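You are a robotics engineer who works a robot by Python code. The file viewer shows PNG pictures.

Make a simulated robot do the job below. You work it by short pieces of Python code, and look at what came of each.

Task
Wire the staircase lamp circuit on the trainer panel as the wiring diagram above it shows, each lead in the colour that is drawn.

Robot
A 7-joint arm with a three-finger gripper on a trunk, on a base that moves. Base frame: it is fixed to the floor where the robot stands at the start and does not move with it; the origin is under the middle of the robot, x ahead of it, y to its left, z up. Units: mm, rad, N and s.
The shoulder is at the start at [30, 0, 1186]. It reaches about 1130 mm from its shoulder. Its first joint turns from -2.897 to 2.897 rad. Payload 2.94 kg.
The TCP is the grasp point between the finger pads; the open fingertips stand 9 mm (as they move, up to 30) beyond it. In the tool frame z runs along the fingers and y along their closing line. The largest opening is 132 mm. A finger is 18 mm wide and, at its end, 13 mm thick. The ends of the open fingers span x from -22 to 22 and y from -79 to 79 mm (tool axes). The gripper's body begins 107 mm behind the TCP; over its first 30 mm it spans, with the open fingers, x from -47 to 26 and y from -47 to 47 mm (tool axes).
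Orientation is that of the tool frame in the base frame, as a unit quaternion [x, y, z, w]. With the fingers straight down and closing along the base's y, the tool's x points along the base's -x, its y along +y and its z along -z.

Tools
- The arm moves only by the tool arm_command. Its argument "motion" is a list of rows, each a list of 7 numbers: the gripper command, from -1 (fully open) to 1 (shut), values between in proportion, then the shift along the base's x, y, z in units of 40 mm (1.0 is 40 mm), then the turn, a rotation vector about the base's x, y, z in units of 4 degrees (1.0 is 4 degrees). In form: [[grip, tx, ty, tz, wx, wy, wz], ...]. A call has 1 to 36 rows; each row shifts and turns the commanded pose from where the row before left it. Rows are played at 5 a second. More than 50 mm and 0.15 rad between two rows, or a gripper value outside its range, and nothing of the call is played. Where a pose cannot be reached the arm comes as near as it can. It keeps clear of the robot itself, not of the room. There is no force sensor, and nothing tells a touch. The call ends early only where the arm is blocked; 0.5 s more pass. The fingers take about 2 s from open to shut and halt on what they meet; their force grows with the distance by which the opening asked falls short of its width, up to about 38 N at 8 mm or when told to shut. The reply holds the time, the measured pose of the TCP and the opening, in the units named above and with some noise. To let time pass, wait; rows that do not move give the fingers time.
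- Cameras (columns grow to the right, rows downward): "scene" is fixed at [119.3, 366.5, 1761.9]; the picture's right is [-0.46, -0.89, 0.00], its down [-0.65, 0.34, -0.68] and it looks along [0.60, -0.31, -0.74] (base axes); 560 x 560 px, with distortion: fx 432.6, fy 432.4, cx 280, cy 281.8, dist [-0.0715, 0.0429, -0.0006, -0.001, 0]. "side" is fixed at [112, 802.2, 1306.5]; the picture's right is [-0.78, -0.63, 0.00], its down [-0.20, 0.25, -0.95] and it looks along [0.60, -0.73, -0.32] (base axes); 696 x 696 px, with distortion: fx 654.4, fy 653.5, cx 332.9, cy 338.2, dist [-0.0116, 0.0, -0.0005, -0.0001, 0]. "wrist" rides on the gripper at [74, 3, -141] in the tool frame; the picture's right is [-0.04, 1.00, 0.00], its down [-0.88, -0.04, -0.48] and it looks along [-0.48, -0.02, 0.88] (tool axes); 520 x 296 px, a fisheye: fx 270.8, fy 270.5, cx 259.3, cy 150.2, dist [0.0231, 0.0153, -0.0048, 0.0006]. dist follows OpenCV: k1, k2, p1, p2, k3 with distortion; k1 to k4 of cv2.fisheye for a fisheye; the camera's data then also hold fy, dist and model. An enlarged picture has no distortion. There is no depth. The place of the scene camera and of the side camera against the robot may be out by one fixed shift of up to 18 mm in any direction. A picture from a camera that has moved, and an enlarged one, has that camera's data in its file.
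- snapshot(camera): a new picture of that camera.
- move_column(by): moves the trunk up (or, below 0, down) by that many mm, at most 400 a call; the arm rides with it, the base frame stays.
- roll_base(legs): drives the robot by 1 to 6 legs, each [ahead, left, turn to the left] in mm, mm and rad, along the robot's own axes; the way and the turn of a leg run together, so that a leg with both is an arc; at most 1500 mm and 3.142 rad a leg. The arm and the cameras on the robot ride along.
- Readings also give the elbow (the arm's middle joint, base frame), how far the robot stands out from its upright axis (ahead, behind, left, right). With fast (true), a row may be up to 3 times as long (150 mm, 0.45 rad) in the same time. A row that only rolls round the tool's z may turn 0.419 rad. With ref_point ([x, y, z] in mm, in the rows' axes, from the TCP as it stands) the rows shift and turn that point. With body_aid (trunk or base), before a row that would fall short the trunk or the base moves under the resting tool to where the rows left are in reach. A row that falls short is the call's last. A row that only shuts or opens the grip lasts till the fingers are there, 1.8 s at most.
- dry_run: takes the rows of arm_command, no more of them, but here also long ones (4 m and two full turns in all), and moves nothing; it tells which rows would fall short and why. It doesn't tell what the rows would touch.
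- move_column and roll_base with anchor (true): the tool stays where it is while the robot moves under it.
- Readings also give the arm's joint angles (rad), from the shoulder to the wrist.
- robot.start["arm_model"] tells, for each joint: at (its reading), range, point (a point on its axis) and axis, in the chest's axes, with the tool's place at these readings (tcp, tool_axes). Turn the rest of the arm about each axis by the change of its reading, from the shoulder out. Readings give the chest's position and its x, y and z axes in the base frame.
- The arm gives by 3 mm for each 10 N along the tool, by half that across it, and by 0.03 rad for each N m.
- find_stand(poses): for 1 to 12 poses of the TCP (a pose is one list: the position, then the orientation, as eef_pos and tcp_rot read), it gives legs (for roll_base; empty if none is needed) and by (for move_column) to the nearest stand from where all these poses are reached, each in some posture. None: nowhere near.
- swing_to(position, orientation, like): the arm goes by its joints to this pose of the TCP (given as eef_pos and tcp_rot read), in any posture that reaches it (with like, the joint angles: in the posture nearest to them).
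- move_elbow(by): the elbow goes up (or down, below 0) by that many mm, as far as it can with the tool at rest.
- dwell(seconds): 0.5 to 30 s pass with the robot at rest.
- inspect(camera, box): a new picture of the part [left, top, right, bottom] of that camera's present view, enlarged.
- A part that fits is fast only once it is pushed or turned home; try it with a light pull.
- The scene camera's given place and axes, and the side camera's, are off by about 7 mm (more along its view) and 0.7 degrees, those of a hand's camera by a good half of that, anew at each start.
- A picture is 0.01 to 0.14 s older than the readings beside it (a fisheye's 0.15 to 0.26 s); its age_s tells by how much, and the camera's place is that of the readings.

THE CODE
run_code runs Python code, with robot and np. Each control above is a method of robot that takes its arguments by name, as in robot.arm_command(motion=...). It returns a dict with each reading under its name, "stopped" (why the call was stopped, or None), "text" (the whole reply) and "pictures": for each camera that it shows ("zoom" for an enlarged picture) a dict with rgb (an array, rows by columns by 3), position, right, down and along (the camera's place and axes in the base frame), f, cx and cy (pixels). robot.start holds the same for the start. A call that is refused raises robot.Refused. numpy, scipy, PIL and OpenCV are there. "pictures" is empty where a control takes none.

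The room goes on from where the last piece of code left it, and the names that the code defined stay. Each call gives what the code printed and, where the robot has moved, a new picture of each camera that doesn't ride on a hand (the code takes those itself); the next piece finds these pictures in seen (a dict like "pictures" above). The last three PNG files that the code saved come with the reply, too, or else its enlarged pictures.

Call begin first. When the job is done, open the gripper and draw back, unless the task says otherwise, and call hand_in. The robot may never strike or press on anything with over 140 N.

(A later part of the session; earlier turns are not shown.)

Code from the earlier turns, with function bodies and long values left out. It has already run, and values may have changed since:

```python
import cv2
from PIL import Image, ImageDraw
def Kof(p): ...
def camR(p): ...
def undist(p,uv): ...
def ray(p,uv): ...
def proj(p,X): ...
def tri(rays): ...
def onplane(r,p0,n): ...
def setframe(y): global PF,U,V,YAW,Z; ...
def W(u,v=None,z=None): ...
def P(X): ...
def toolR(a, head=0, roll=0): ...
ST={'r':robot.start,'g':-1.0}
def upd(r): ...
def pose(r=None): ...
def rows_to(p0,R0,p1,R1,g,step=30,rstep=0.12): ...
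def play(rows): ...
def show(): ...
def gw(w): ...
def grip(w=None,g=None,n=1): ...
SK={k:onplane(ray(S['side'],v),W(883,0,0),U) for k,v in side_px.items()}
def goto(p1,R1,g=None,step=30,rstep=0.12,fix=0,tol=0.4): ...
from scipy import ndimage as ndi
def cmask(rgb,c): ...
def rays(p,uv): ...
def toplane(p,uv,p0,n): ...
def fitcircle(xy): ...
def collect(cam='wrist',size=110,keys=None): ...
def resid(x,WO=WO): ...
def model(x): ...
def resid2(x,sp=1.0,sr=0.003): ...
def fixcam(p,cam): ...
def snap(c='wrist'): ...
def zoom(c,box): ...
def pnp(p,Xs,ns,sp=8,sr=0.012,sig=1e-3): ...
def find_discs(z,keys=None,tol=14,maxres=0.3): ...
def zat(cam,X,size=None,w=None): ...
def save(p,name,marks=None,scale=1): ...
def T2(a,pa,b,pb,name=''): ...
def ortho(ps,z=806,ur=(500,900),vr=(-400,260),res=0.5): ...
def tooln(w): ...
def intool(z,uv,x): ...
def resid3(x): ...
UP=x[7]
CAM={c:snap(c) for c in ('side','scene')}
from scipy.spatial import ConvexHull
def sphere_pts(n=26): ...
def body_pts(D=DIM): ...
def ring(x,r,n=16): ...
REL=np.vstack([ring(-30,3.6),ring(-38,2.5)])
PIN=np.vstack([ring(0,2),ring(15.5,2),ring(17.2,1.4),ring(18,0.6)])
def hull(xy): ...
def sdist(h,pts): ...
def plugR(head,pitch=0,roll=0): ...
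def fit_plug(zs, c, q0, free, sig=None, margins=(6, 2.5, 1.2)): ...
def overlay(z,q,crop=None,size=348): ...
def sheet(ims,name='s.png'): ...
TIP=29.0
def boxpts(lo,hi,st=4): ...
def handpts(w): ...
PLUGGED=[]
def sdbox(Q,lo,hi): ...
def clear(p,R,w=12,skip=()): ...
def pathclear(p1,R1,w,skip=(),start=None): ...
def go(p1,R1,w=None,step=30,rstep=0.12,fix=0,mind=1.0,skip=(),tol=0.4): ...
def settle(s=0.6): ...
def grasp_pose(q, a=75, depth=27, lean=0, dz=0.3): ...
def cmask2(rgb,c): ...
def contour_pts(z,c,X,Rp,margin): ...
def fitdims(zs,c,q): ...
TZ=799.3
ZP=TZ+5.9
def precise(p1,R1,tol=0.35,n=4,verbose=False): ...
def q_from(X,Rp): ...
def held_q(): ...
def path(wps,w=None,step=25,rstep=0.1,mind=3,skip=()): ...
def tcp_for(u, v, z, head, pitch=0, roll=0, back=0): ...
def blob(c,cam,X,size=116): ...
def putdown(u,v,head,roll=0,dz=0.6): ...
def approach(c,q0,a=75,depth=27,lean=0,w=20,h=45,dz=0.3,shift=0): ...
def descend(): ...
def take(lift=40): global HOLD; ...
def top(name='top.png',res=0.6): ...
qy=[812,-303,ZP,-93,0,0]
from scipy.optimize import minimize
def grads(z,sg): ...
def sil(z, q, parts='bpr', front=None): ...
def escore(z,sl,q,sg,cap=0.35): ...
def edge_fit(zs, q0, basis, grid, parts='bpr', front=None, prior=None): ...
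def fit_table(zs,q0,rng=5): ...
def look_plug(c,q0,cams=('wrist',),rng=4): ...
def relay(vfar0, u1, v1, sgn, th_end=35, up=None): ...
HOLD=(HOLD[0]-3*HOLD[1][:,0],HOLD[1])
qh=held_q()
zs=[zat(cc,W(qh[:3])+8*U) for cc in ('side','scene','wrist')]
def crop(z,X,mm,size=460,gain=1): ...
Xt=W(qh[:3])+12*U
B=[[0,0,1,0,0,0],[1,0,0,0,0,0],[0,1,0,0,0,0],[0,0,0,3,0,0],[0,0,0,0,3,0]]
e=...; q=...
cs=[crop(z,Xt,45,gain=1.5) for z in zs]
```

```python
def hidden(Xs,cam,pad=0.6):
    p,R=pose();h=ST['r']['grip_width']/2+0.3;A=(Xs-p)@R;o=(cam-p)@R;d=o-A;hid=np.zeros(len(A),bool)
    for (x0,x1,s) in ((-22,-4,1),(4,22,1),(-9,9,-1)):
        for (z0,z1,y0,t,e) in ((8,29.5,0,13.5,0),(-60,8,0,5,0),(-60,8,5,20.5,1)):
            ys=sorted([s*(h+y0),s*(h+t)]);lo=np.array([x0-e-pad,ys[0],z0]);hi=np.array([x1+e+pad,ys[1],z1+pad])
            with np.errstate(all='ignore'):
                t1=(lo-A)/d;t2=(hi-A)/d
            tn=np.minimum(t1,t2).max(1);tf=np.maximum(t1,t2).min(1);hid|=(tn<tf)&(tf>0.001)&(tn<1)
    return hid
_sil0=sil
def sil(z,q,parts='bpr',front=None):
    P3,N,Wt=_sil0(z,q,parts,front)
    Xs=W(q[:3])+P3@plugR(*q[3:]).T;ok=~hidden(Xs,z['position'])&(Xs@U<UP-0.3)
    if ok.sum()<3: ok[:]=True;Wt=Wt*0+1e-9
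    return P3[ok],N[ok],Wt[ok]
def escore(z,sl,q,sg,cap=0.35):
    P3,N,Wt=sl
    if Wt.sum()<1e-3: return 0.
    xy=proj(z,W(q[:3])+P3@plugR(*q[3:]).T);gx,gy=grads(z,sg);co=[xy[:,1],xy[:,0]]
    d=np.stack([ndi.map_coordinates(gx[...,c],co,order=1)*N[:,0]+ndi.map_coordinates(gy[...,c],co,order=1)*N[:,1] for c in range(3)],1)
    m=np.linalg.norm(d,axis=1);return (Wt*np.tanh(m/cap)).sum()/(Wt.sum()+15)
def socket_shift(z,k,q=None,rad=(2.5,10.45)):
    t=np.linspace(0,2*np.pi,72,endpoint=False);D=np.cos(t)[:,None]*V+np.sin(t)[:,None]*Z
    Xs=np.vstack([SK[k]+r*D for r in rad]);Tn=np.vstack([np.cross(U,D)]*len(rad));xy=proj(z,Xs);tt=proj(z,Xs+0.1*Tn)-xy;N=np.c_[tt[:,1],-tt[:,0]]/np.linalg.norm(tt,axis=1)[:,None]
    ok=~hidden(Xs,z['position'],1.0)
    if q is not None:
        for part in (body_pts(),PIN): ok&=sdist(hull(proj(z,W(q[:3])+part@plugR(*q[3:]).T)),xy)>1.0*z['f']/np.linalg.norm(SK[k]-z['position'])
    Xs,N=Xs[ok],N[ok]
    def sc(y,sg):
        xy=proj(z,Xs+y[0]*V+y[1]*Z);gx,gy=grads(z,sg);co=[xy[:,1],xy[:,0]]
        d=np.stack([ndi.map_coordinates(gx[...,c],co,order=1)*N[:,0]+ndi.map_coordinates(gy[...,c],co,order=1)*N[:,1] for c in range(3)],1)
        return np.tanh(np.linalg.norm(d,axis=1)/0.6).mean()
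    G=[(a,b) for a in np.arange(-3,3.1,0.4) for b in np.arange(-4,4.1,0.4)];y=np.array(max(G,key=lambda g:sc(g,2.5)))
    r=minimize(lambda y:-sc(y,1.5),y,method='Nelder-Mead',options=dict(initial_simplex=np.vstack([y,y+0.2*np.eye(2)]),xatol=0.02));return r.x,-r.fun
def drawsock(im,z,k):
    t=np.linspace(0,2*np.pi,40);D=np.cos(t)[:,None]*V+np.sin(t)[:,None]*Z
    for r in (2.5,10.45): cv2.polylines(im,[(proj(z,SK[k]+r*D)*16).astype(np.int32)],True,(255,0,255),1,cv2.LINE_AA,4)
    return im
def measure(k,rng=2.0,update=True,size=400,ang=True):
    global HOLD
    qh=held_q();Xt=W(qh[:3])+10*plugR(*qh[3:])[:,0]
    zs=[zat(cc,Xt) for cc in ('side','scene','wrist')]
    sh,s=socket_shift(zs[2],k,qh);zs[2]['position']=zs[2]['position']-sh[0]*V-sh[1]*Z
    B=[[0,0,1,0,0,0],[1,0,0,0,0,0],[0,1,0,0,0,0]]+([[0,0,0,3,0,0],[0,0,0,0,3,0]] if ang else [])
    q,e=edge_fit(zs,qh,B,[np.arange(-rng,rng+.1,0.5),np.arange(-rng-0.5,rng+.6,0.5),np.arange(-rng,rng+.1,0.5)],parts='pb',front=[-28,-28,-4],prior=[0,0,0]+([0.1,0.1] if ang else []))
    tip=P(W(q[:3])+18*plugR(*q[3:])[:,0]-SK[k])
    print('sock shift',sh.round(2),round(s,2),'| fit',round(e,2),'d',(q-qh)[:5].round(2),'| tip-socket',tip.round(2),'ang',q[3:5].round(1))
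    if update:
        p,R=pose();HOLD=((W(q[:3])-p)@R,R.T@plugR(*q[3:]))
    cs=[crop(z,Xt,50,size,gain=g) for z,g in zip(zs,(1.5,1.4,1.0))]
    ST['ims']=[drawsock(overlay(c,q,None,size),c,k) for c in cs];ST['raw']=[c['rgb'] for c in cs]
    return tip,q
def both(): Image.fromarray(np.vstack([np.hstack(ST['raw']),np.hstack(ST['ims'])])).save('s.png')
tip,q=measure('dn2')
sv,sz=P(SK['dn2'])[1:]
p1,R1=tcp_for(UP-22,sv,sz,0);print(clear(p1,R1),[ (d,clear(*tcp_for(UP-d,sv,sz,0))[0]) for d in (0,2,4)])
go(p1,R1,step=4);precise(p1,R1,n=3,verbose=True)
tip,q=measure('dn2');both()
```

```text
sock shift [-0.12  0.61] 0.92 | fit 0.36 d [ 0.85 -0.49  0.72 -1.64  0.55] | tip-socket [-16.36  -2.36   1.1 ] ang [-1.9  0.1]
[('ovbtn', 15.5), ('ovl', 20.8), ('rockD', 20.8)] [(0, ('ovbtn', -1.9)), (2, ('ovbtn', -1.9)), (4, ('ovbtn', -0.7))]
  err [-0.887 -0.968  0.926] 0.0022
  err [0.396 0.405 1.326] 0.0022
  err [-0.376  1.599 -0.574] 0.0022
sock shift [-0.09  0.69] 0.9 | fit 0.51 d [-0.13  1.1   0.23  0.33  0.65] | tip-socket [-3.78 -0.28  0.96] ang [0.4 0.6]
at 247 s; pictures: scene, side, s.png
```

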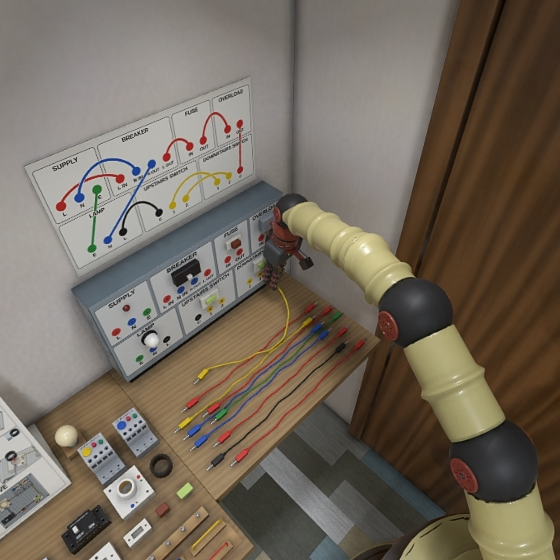

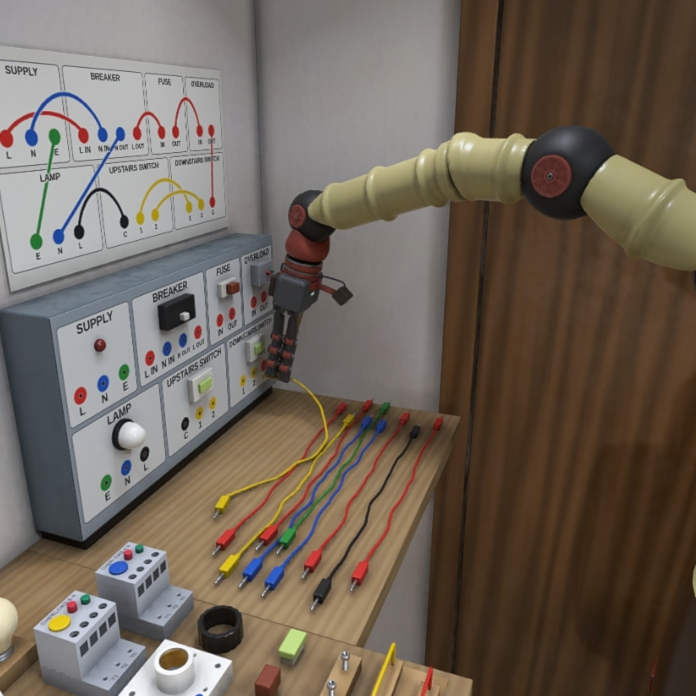

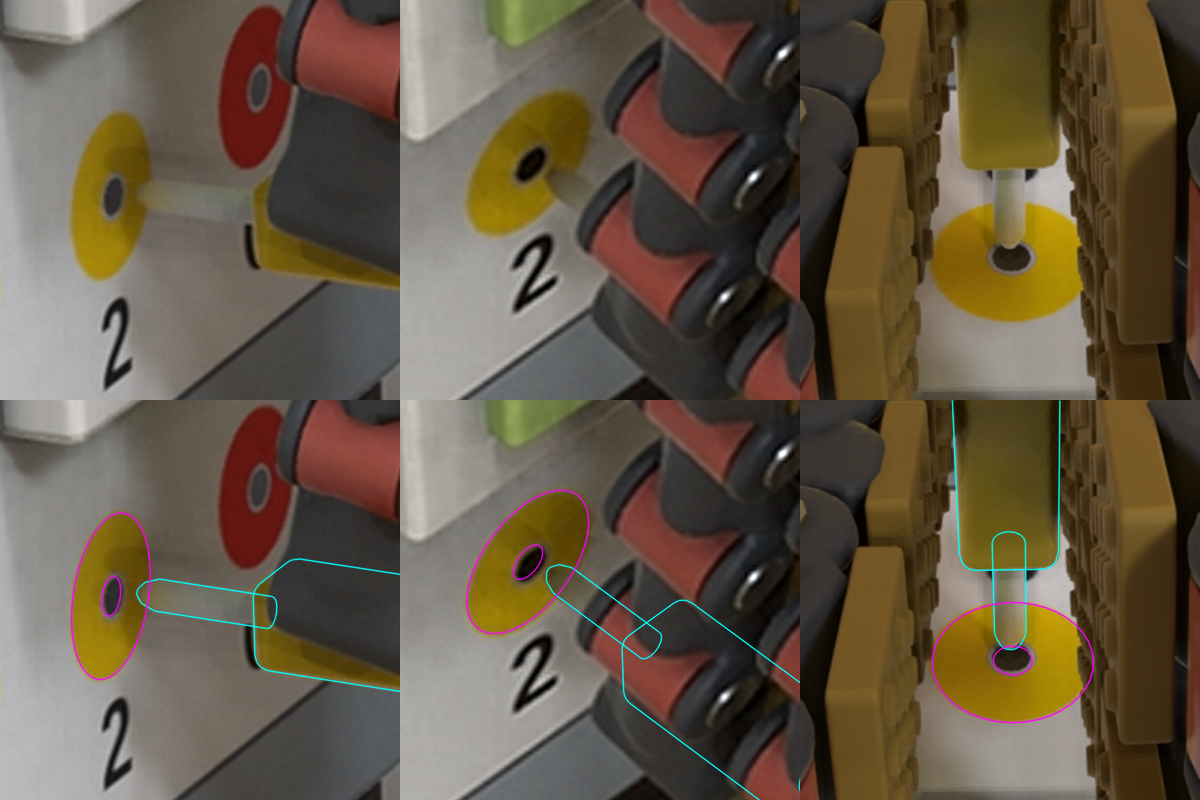

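```python
print([(ro,[clear(*tcp_for(UP-d,sv,sz,0,roll=ro))[0] for d in (0,3)]) for ro in (-6,-10,-14,-20)])
def nudge(d,rv=(0,0,0),n=1,s=0.7):
    d=W(d);rv=W(rv)
    r=play([[ST['g']]+list(d/40/n)+list(rv/4/n)]*n)
    if r.get('stopped'): raise Exception('stopped: '+str(r['stopped']))
    if s: settle(s)
p1,R1=tcp_for(UP-24,sv,sz,0,roll=-12);go(p1,R1,step=3,rstep=0.04);settle(1)
for i in range(5):
    tip,q=measure('dn2',ang=(i==0));p0=pose()[0]
    d=np.array([-4-tip[0],-tip[1],-tip[2]]);nudge(d);print('   cmd',d.round(2),'read',P(pose()[0]-p0).round(2))
tip,q=measure('dn2');both()
```

```text
[(-6, [('ovl', -2.4), ('ovl', 0.6)]), (-10, [('rockD', -0.5), ('rockD', 2.3)]), (-14, [('rockD', 0.1), ('rockD', 2.5)]), (-20, [('swD', 1.5), ('swD', 4.1)])]
sock shift [0.07 0.13] 0.85 | fit 0.32 d [-0.55 -0.16  0.1  -0.06 -0.01] | tip-socket [-6.09  0.82  1.26] ang [ 0.2 -0. ]
   cmd [ 2.09 -0.82 -1.26] read [ 2.05  0.18 -3.1 ]
sock shift [-0.64 -1.08] 0.85 | fit 0.34 d [ 0.28 -1.31  1.01  0.    0.  ] | tip-socket [-3.76 -0.37 -0.84] ang [ 0.2 -0.1]
   cmd [-0.24  0.37  0.84] read [-1.2  -0.46  1.9 ]
sock shift [-0.96  0.98] 0.86 | fit 0.36 d [ 1.06  0.87 -0.81  0.    0.  ] | tip-socket [-3.9   0.04  0.25] ang [ 0.2 -0.1]
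   cmd [-0.1  -0.04 -0.25] read [ 0.8  -0.78  0.2 ]
sock shift [-0.14  1.34] 0.89 | fit 0.34 d [-1.66  0.56 -0.06  0.    0.  ] | tip-socket [-4.77 -0.18  0.39] ang [ 0.2 -0.1]
   cmd [ 0.77  0.18 -0.39] read [ 0.1  -0.03  0.  ]
sock shift [-0.2   1.28] 0.86 | fit 0.34 d [ 0.14  0.07 -0.06  0.    0.  ] | tip-socket [-4.53 -0.14  0.33] ang [ 0.2 -0.1]
   cmd [ 0.53  0.14 -0.33] read [-0.05  1.49 -0.9 ]
sock shift [-0.03 -1.13] 0.82 | fit 0.35 d [ 1.27 -0.17  0.08 -0.44 -0.14] | tip-socket [-3.31  1.04 -0.53] ang [-0.3 -0.2]
at 256 s; pictures: scene, side, s.png
```

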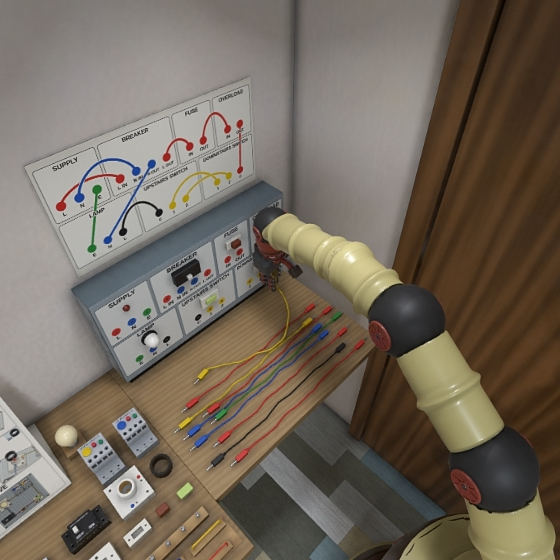

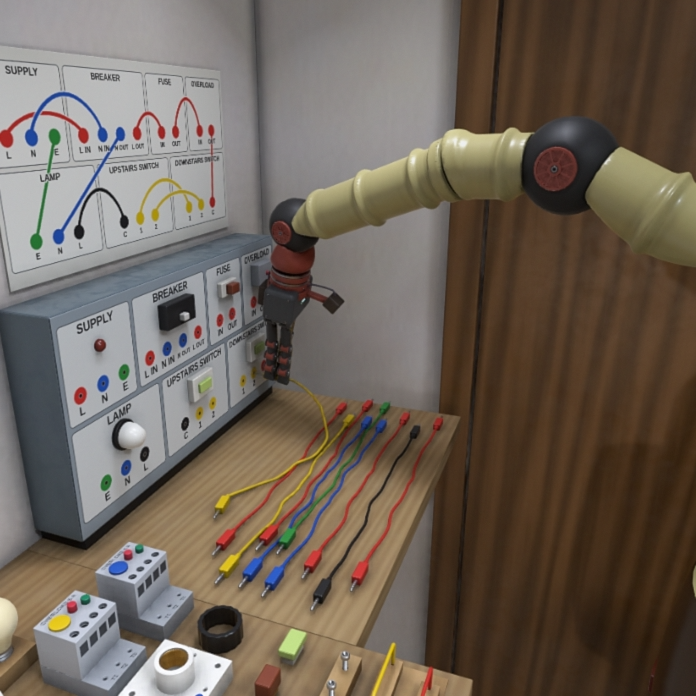

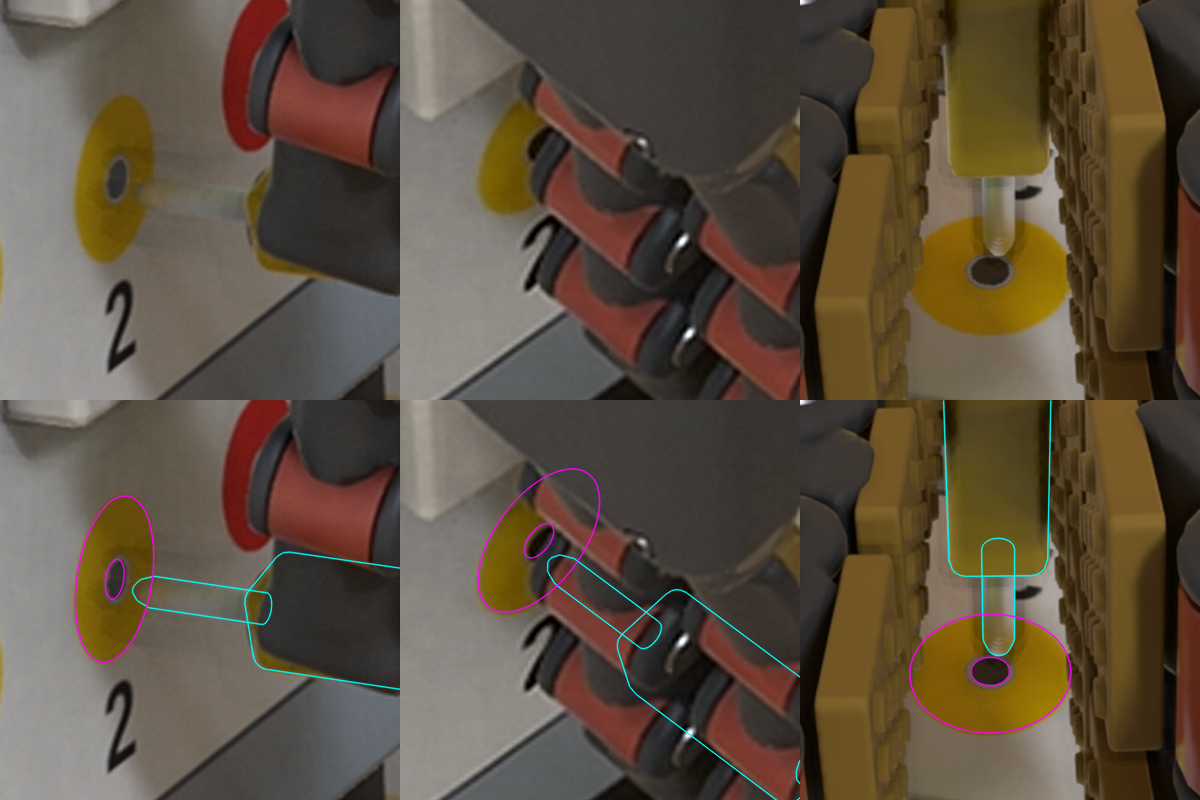

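```python
nudge([1.8,-0.9,0.45],n=2);tip,q=measure('dn2',ang=False)
if np.hypot(tip[1],tip[2])<1.0:
    p0=pose()[0];d=np.array([6-tip[0],-tip[1]*0.6,-tip[2]*0.6]);nudge(d,n=6);print('cmd',d,'read',P(pose()[0]-p0))
    tip,q=measure('dn2',update=False)
both();show()
```

```text
sock shift [-0.2   0.91] 0.89 | fit 0.35 d [-1.01 -1.36  0.49  0.    0.  ] | tip-socket [-1.82  0.03  0.35] ang [-0.1 -0.2]
cmd [ 7.821 -0.02  -0.208] read [ 6.491 -0.723  0.5  ]
sock shift [-0.28 -2.29] 0.86 | fit 0.35 d [ 1.29  0.32 -0.94  0.56 -0.27] | tip-socket [ 5.89 -0.55 -0.25] ang [ 0.1 -0.6]
t 259.9 tcp(uvz) [ 831.563 -248.799  901.5  ] zaxis [ 0.219 -0.197 -0.956] grip 12.2 q [-0.065, 0.719, 0.257, 0.92, -0.166, 0.981, -0.22] elbow [382.3, 22.6, 1253.2] trunk [-60.0, 480.0]
at 260 s; pictures: scene, side, s.png
```

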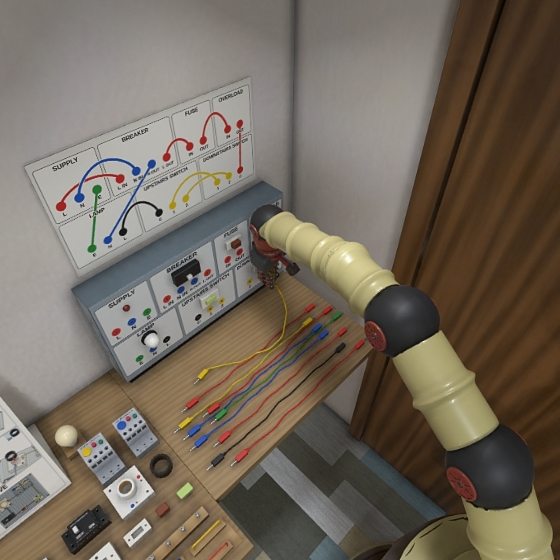

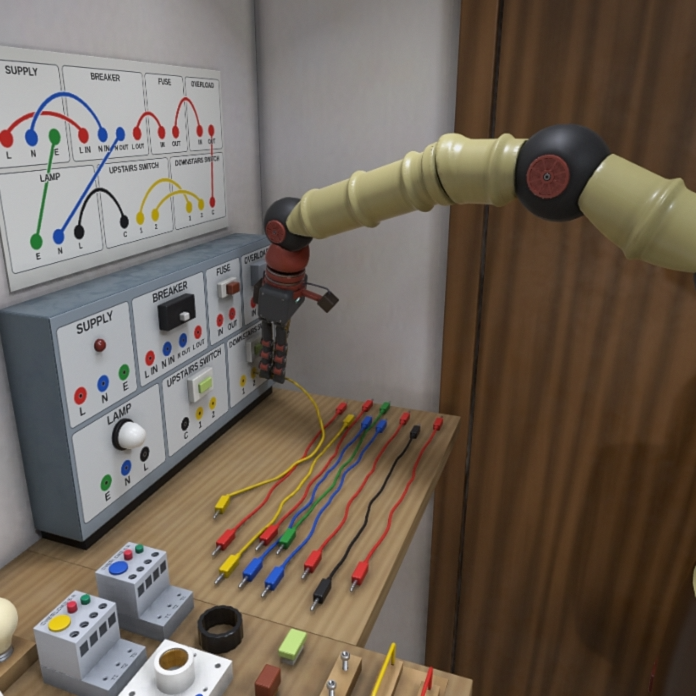

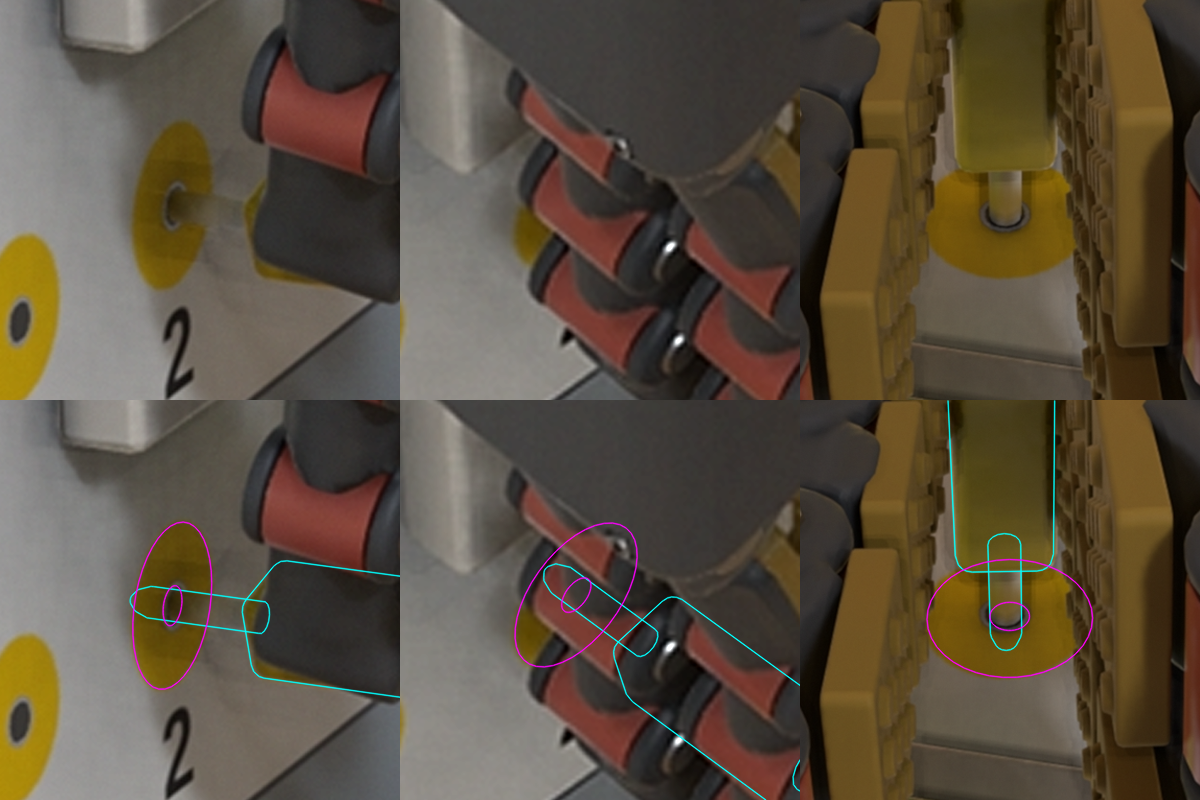

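```python
p0=pose()[0];d=np.array([8,0.2,0]);nudge(d,n=6);print('cmd',d,'read',P(pose()[0]-p0))
tip,q=measure('dn2',update=False);both();show();print(clear(*pose()))
def seat_pose(k,out,a=52,depth=25,h=-4,roll=0):
    # hand pose that grips a plug standing 'out' mm proud of socket k
    R=toolR(a,0,roll);Rr=plugR(0,0,roll);F=SK[k]+Rr@np.array([-out-depth,0,h]);return F-TIP*R[:,2],R
for a in (60,55,50): print(a,clear(*seat_pose('dn2',0,a),w=12),clear(*seat_pose('dn2',0,a),w=20))
```

```text
cmd [8.  0.2 0. ] read [ 8.415 -0.292 -0.1  ]
sock shift [0.33 0.7 ] 0.84 | fit 0.26 d [-0.22  0.64  0.07  0.66  0.79] | tip-socket [12.69 -0.3   0.76] ang [0.4 0.3]
t 262.1 tcp(uvz) [ 839.978 -249.09   901.4  ] zaxis [ 0.216 -0.196 -0.957] grip 12.2 q [-0.066, 0.756, 0.237, 0.881, -0.162, 1.005, -0.225] elbow [391.0, 24.4, 1247.6] trunk [-60.0, 480.0]
[('rockD', 3.7), ('swD', 5.1), ('fuse', 8.9)]
60 [('swD', 5.3), ('panel', 5.9), ('rockD', 7.3)] [('swD', 5.3), ('panel', 5.9), ('rockD', 7.3)]
55 [('panel', 7.0), ('swD', 7.3), ('rockD', 10.3)] [('panel', 7.0), ('swD', 7.3), ('rockD', 10.3)]
50 [('panel', 8.1), ('swD', 9.3), ('rockD', 13.0)] [('panel', 8.1), ('swD', 9.3), ('rockD', 13.0)]
at 262 s; pictures: scene, side, s.png
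```

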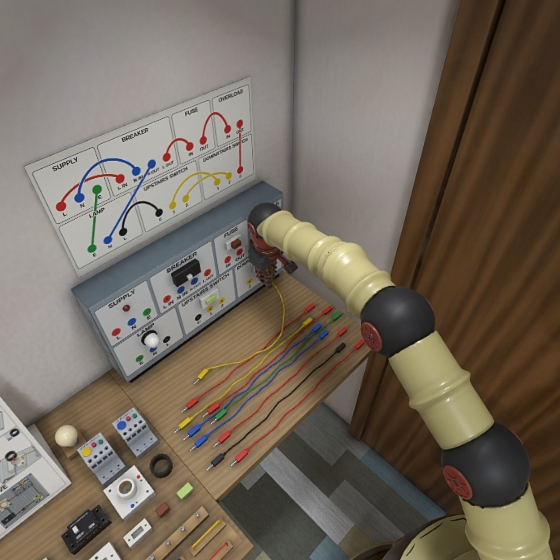

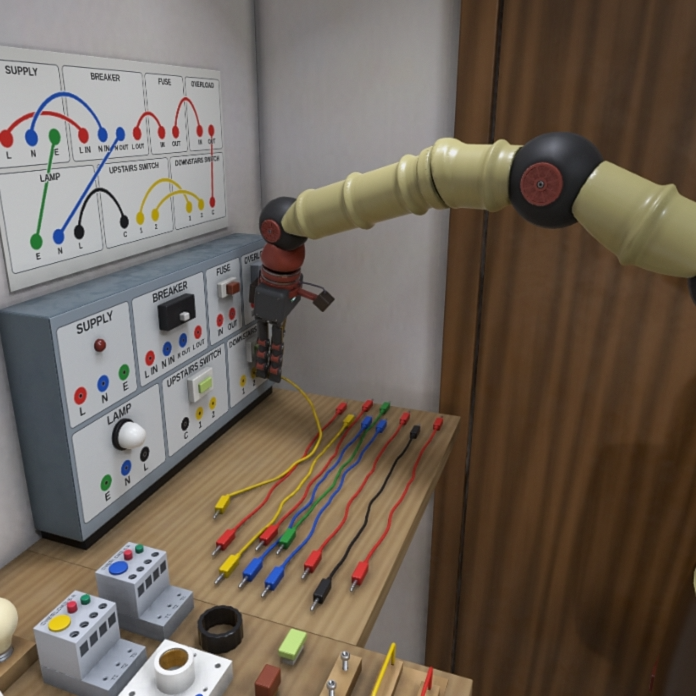

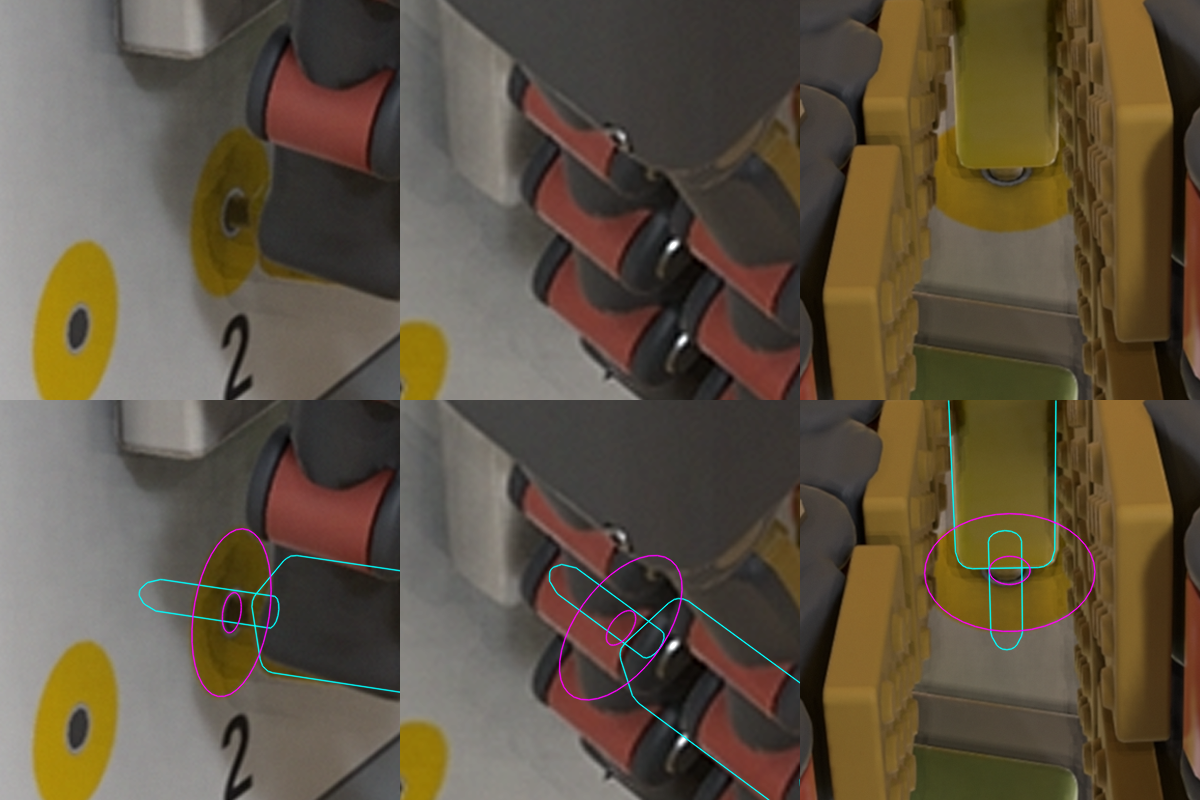

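```python
grip(20,n=2);settle(0.5)
def plug_in(k,out,roll=0,cams=('side','wrist'),size=400,fit=True):
    q0=np.r_[P(SK[k])-[out,0,0],0,0,roll];Xt=W(q0[:3])-8*U
    zs=[zat(cc,Xt) for cc in cams]
    for z,cc in zip(zs,cams):
        if cc=='wrist':
            sh,s=socket_shift(z,k,q0,rad=(10.45,));z['position']=z['position']-sh[0]*V-sh[1]*Z
    q,e=edge_fit(zs,q0,[[1,0,0,0,0,0],[0,0,0,3,0,0],[0,0,0,0,3,0],[0,0,0,0,0,6]],[np.arange(-5,min(5,out+1)+.1,0.5)],parts='br',prior=[0,0.05,0.05,0.05]) if fit else (q0,0)
    print(k,'proud by',round(UP-q[0],2),'ang',q[3:].round(1),'fit',round(e,2))
    cs=[crop(z,Xt,60,size,gain={'side':1.5,'scene':1.4,'wrist':1.1}[cc]) for z,cc in zip(zs,cams)]
    ST['ims']=[drawsock(overlay(c,q,None,size),c,k) for c in cs];ST['raw']=[c['rgb'] for c in cs]
    return UP-q[0],q
p1,R1=seat_pose('dn2',5,58,roll=-12);go(p1,R1,step=3,rstep=0.04);settle()
out,q=plug_in('dn2',5,-12);both()
```

```text
dn2 proud by 5.08 ang [ -0.5   0.3 -10.3] fit 0.54
at 267 s; pictures: scene, side, s.png
```

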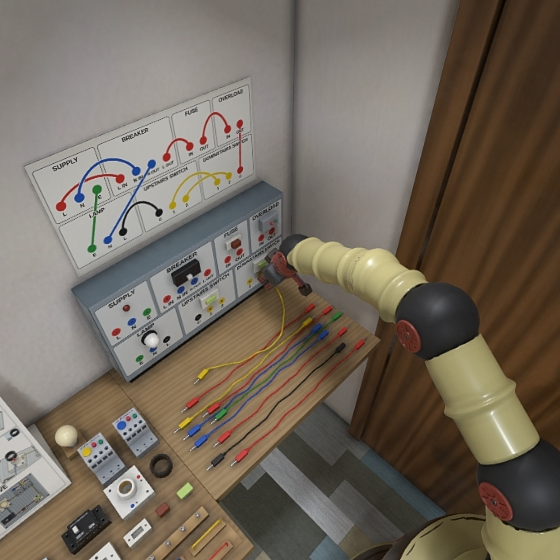

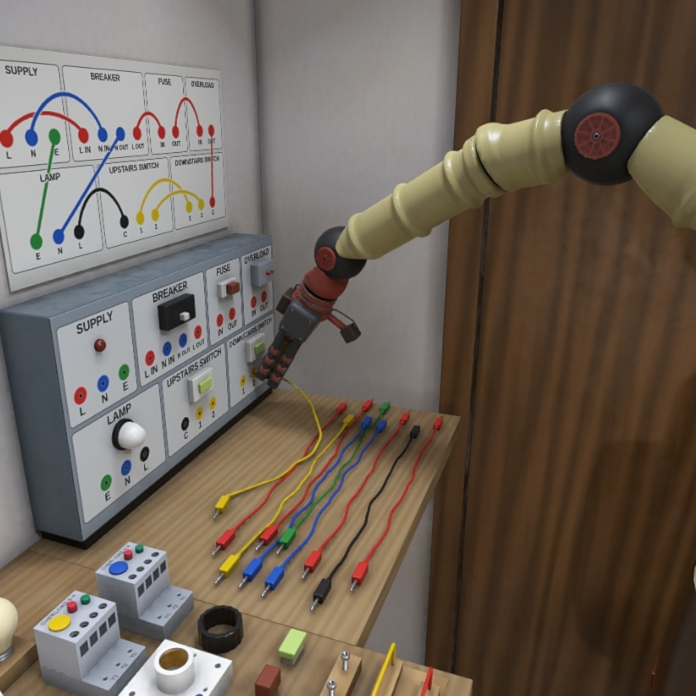

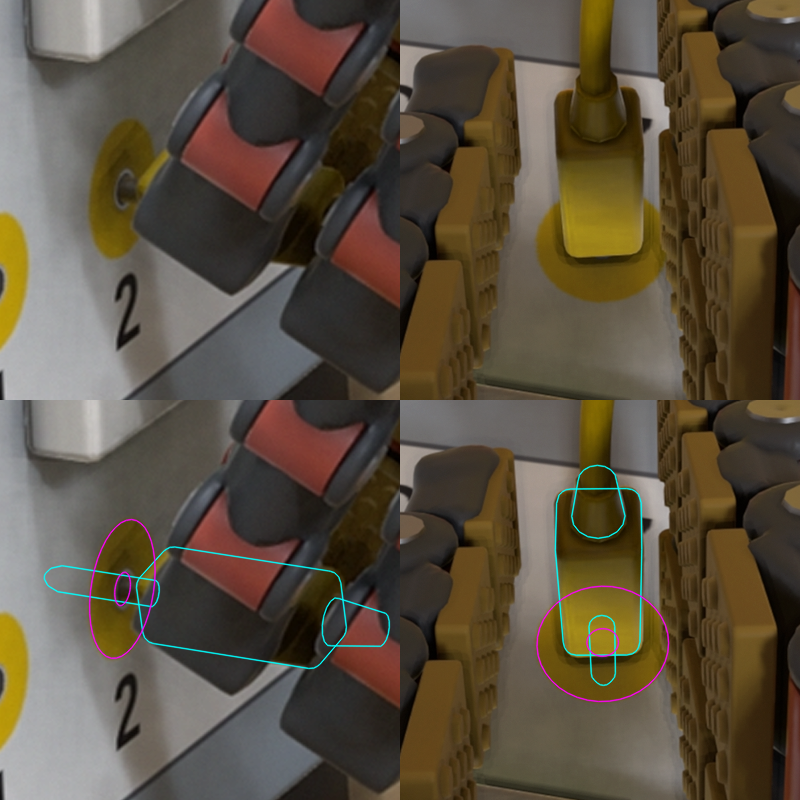

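```python
def center_on(k,q):
    # lateral offset of the plug from the middle of the fingers, by the wrist camera alone
    z=zat('wrist',W(q[:3])-12*U);p,R=pose()
    yv=P(R[:,1]);qq,e=edge_fit([z],q,[list(yv)+[0,0,0],[0,0,1,0,0,0]],[np.arange(-3.5,3.6,0.4),np.arange(-2,2.1,0.5)],parts='br')
    return (W(qq[:3])-15*plugR(*qq[3:])[:,0]-p)@R[:,1],yv
y,yv=center_on('dn2',q);print(y)
if abs(y)>0.6: nudge(y*yv);y,yv=center_on('dn2',q);print(y)
grip(8,n=2);grip(g=1,n=2);settle(0.5);print(ST['r']['grip_width'])
p0=pose()[0]
for i in range(4):
    nudge([2,0,0],n=2,s=0.5);print((i+1)*2,P(pose()[0]-p0))
out,q=plug_in('dn2',0.5,-12);both()
```

```text
1.5465006107915285
-0.027026933705374567
12.0
2 [-0.068  0.442  0.4  ]
4 [0.871 1.401 0.8  ]
6 [4.58  0.522 0.9  ]
8 [3.917 0.42  0.7  ]
dn2 proud by 2.68 ang [ -2.3  -1.1 -10.9] fit 0.42
at 275 s; pictures: scene, side, s.png
```

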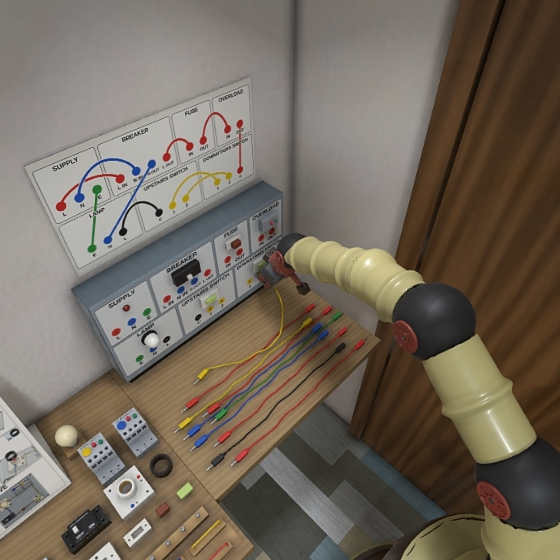

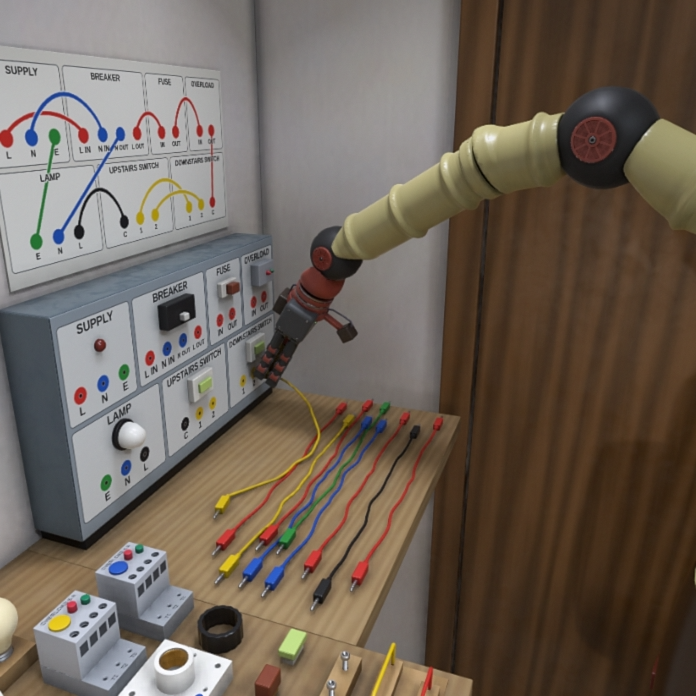

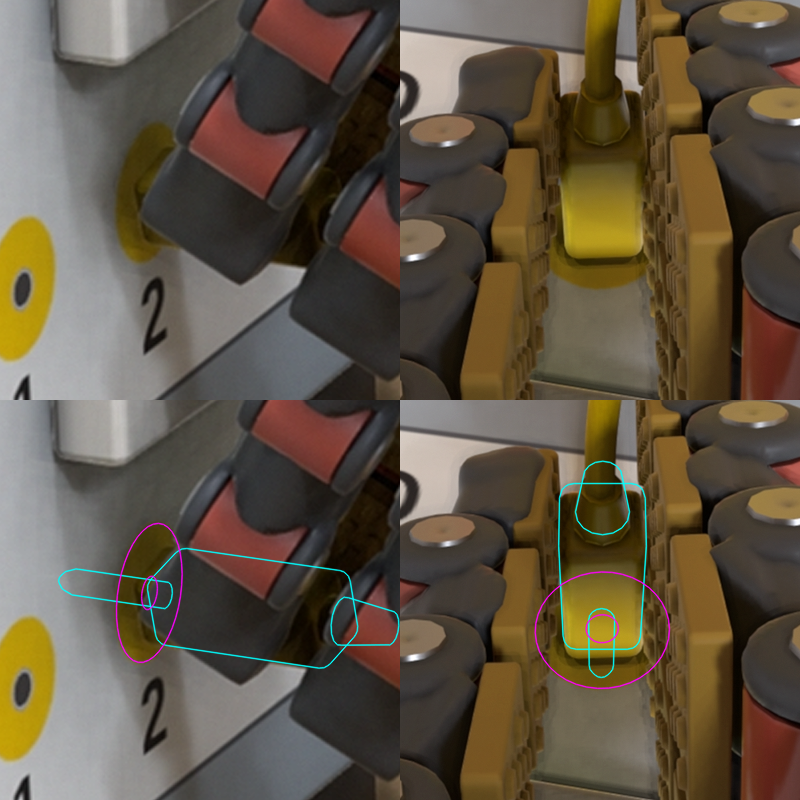

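```python
nudge([2,0,0],n=2,s=0.5);print(10,P(pose()[0]-p0))
nudge([-5,0,0],n=3,s=0.5);print(5,P(pose()[0]-p0))
grip(21,n=2);settle(0.5);print(P(pose()[0]-p0))
p,R=pose();go(p-R[:,2]*25+Z*10,R,step=6);go(p-R[:,2]*70+Z*20,R,step=15);settle()
out,q=plug_in('dn2',0.5,-12,cams=('side','scene','wrist'));both()
```

```text
10 [4.328 0.393 0.9  ]
5 [4.233 0.424 0.6  ]
[4.199 0.645 2.8  ]
dn2 proud by 0.89 ang [ -1.   -0.7 -14.6] fit 0.71
at 282 s; pictures: scene, side, s.png
```

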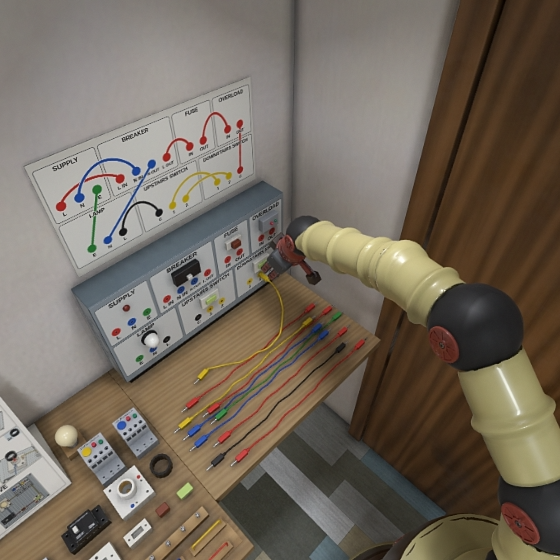

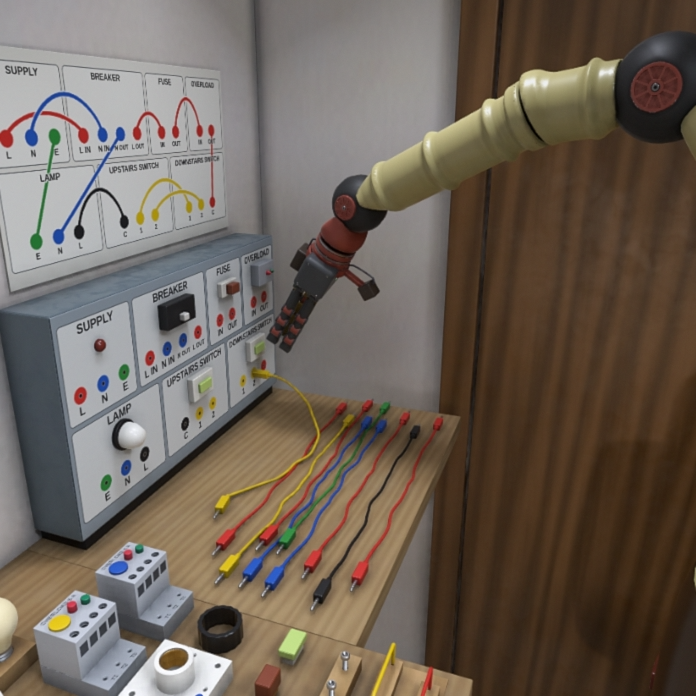

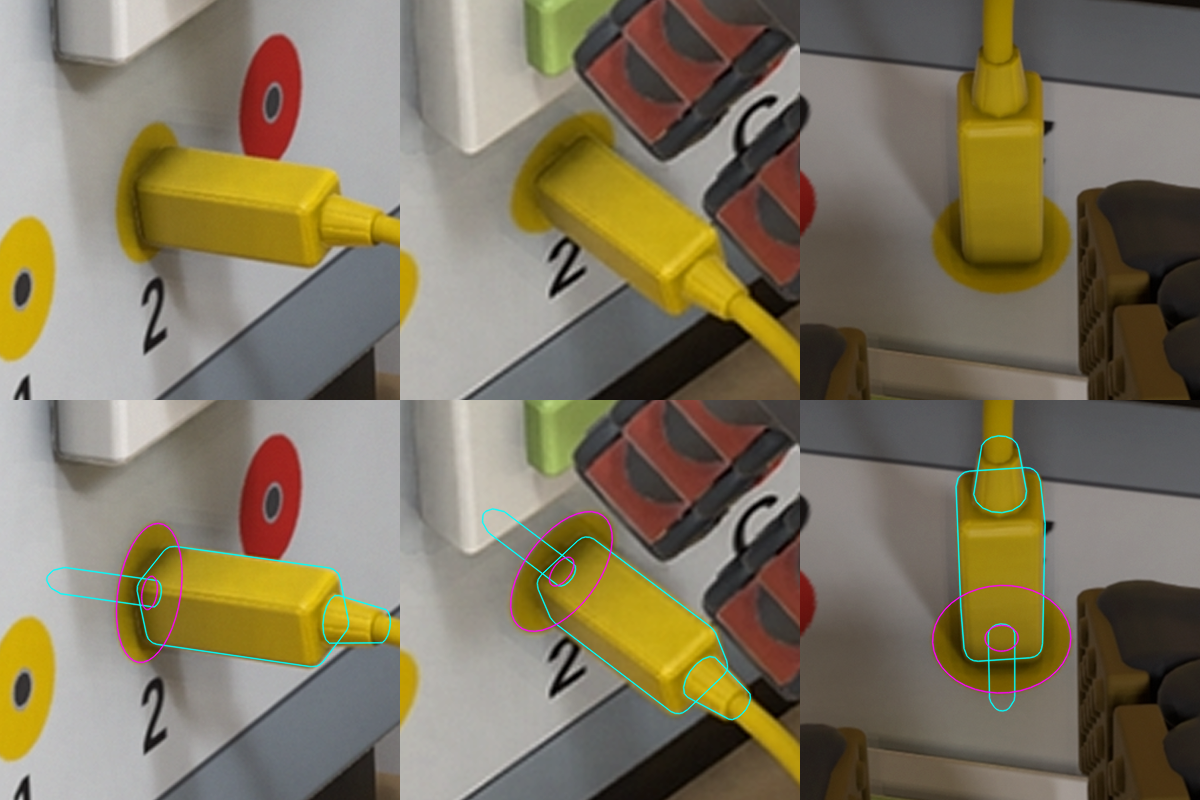

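```python
PLUGGED.append('dn2')
def find_plug(u,v,head,cams=('side','scene'),hr=30,rng=8):
    # u,v: rough centre of the body
    zs=[zat(cc,W(u,v,ZP)) for cc in cams];best=None
    for h in np.arange(head-hr,head+hr+1,10):
        c,s=np.cos(np.radians(h)),np.sin(np.radians(h));q0=np.array([u+15*c,v+15*s,ZP,h,0,0])
        sl=[sil(z,q0) for z in zs];sg=[round(0.8*z['f']/np.linalg.norm(W(q0[:3])-z['position']),1) for z in zs]
        for du in np.arange(-rng,rng+.1,1.5):
            for dv in np.arange(-rng,rng+.1,1.5):
                q=q0+[du,dv,0,0,0,0];e=sum(escore(z,a,q,g) for z,a,g in zip(zs,sl,sg))
                if best is None or e>best[0]: best=(e,q)
    q,e=fit_table(zs,best[1],2);q,e=fit_table(zs,q,1);print('found',q.round(1),round(e,2))
    return q,[overlay(crop(z,W(u,v,ZP),90,350,1.3),q,None,350) for z in zs]
def px(cam,x,y,z=None): return P(toplane(CAM[cam],[(x,y)],W(0,0,z or ZP),Z))[0]
c0=px('side',222,503);t0=px('side',213,518);print(c0,t0);h=np.degrees(np.arctan2(*(t0-c0)[[1,0]]))
q,ims=find_plug(c0[0],c0[1],h)
p1,R1=grasp_pose(q);print(clear(p1,R1,20,skip=('table',)))
go(W(740,-120,980),toolR(70,20));go(W(745,20,930),toolR(75,q[3]))
q,z=approach('y',q,a=74,depth=26.5,w=20,h=40)
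sheet(ims+[overlay(z,q,None,350)])
```

```text
[776.632  43.929 805.2  ] [769.617  79.673 805.2  ]
found [771.7  61.6 805.2 100.5   0.    0. ] 0.78
[('brk', 26.2), ('toggle', 28.2), ('swU', 38.3)]
seen [771.28   60.681 805.2   100.038   0.      0.   ] 0.66 0
seen [771.538  60.284 805.2   100.019   0.      0.   ] 0.67 0
at 292 s; pictures: scene, side, s.png
```

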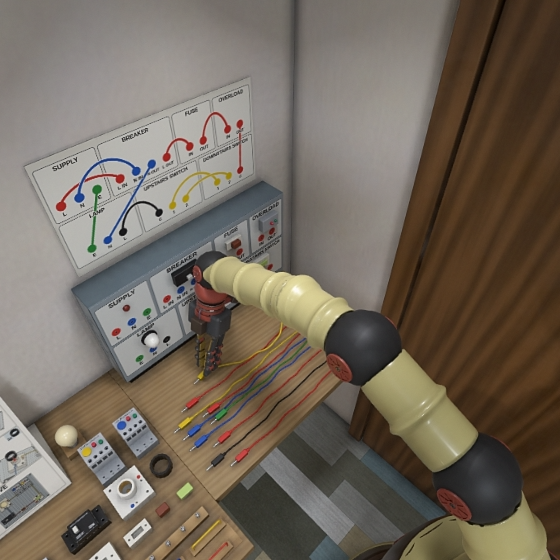

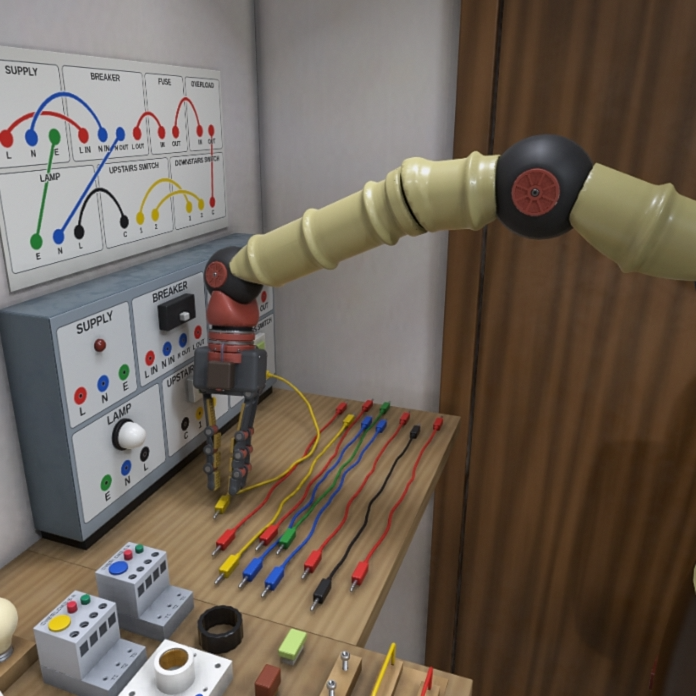

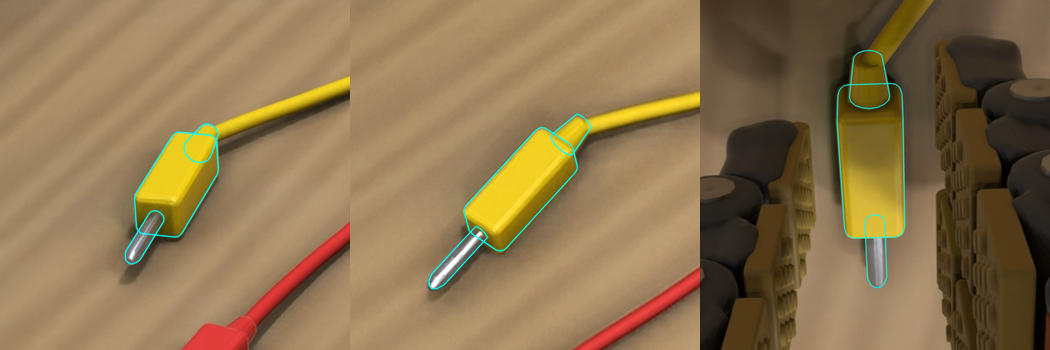

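```python
descend();ims=take(40)
def hover(k,roll=0,via=(),step=15):
    sv,sz=P(SK[k])[1:]
    path(list(via)+[tcp_for(UP-55,sv,sz+4,0,roll=roll)],step=step)
    path([tcp_for(UP-27,sv,sz,0,roll=roll)],step=8);settle(0.8)
    print('clear at 14 in',clear(*tcp_for(UP-4,sv,sz,0,roll=roll)))
    return measure(k,rng=2.5)
sv,sz=P(SK['up2'])[1:]
print([(ro,[clear(*tcp_for(UP-d,sv,sz,0,roll=ro))[0] for d in (0,4)]) for ro in (-10,0,10,20)])
tip,q=hover('up2',0,via=[tcp_for(770,0,880,70),tcp_for(790,-70,885,30)])
Image.fromarray(np.vstack([np.hstack(ims+[ST['raw'][2]]),np.hstack(ST['ims'])])).save('s.png')
```

```text
down err [ 0.217 -0.321  0.535]
before [771.598  59.506 805.2   101.58    0.      0.   ] 0.64 0
grip 11.9
grip 11.9 held [-25.178   0.     37.001] [-0.961  0.     0.276]
[(-10, [('rockU', -0.7), ('rockU', 2.8)]), (0, [('rockU', -1.5), ('rockU', 1.7)]), (10, [('swU', -1.6), ('swU', 1.6)]), (20, [('swU', -2.4), ('swU', 1.6)])]
clear at 14 in [('rockU', 1.7), ('swU', 2.5), ('panel', 9.3)]
sock shift [-0.55  0.54] 0.87 | fit 0.29 d [0.12 0.16 0.65 0.32 0.4 ] | tip-socket [-7.85  0.94  0.57] ang [0.6 0.4]
at 306 s; pictures: scene, side, s.png
```

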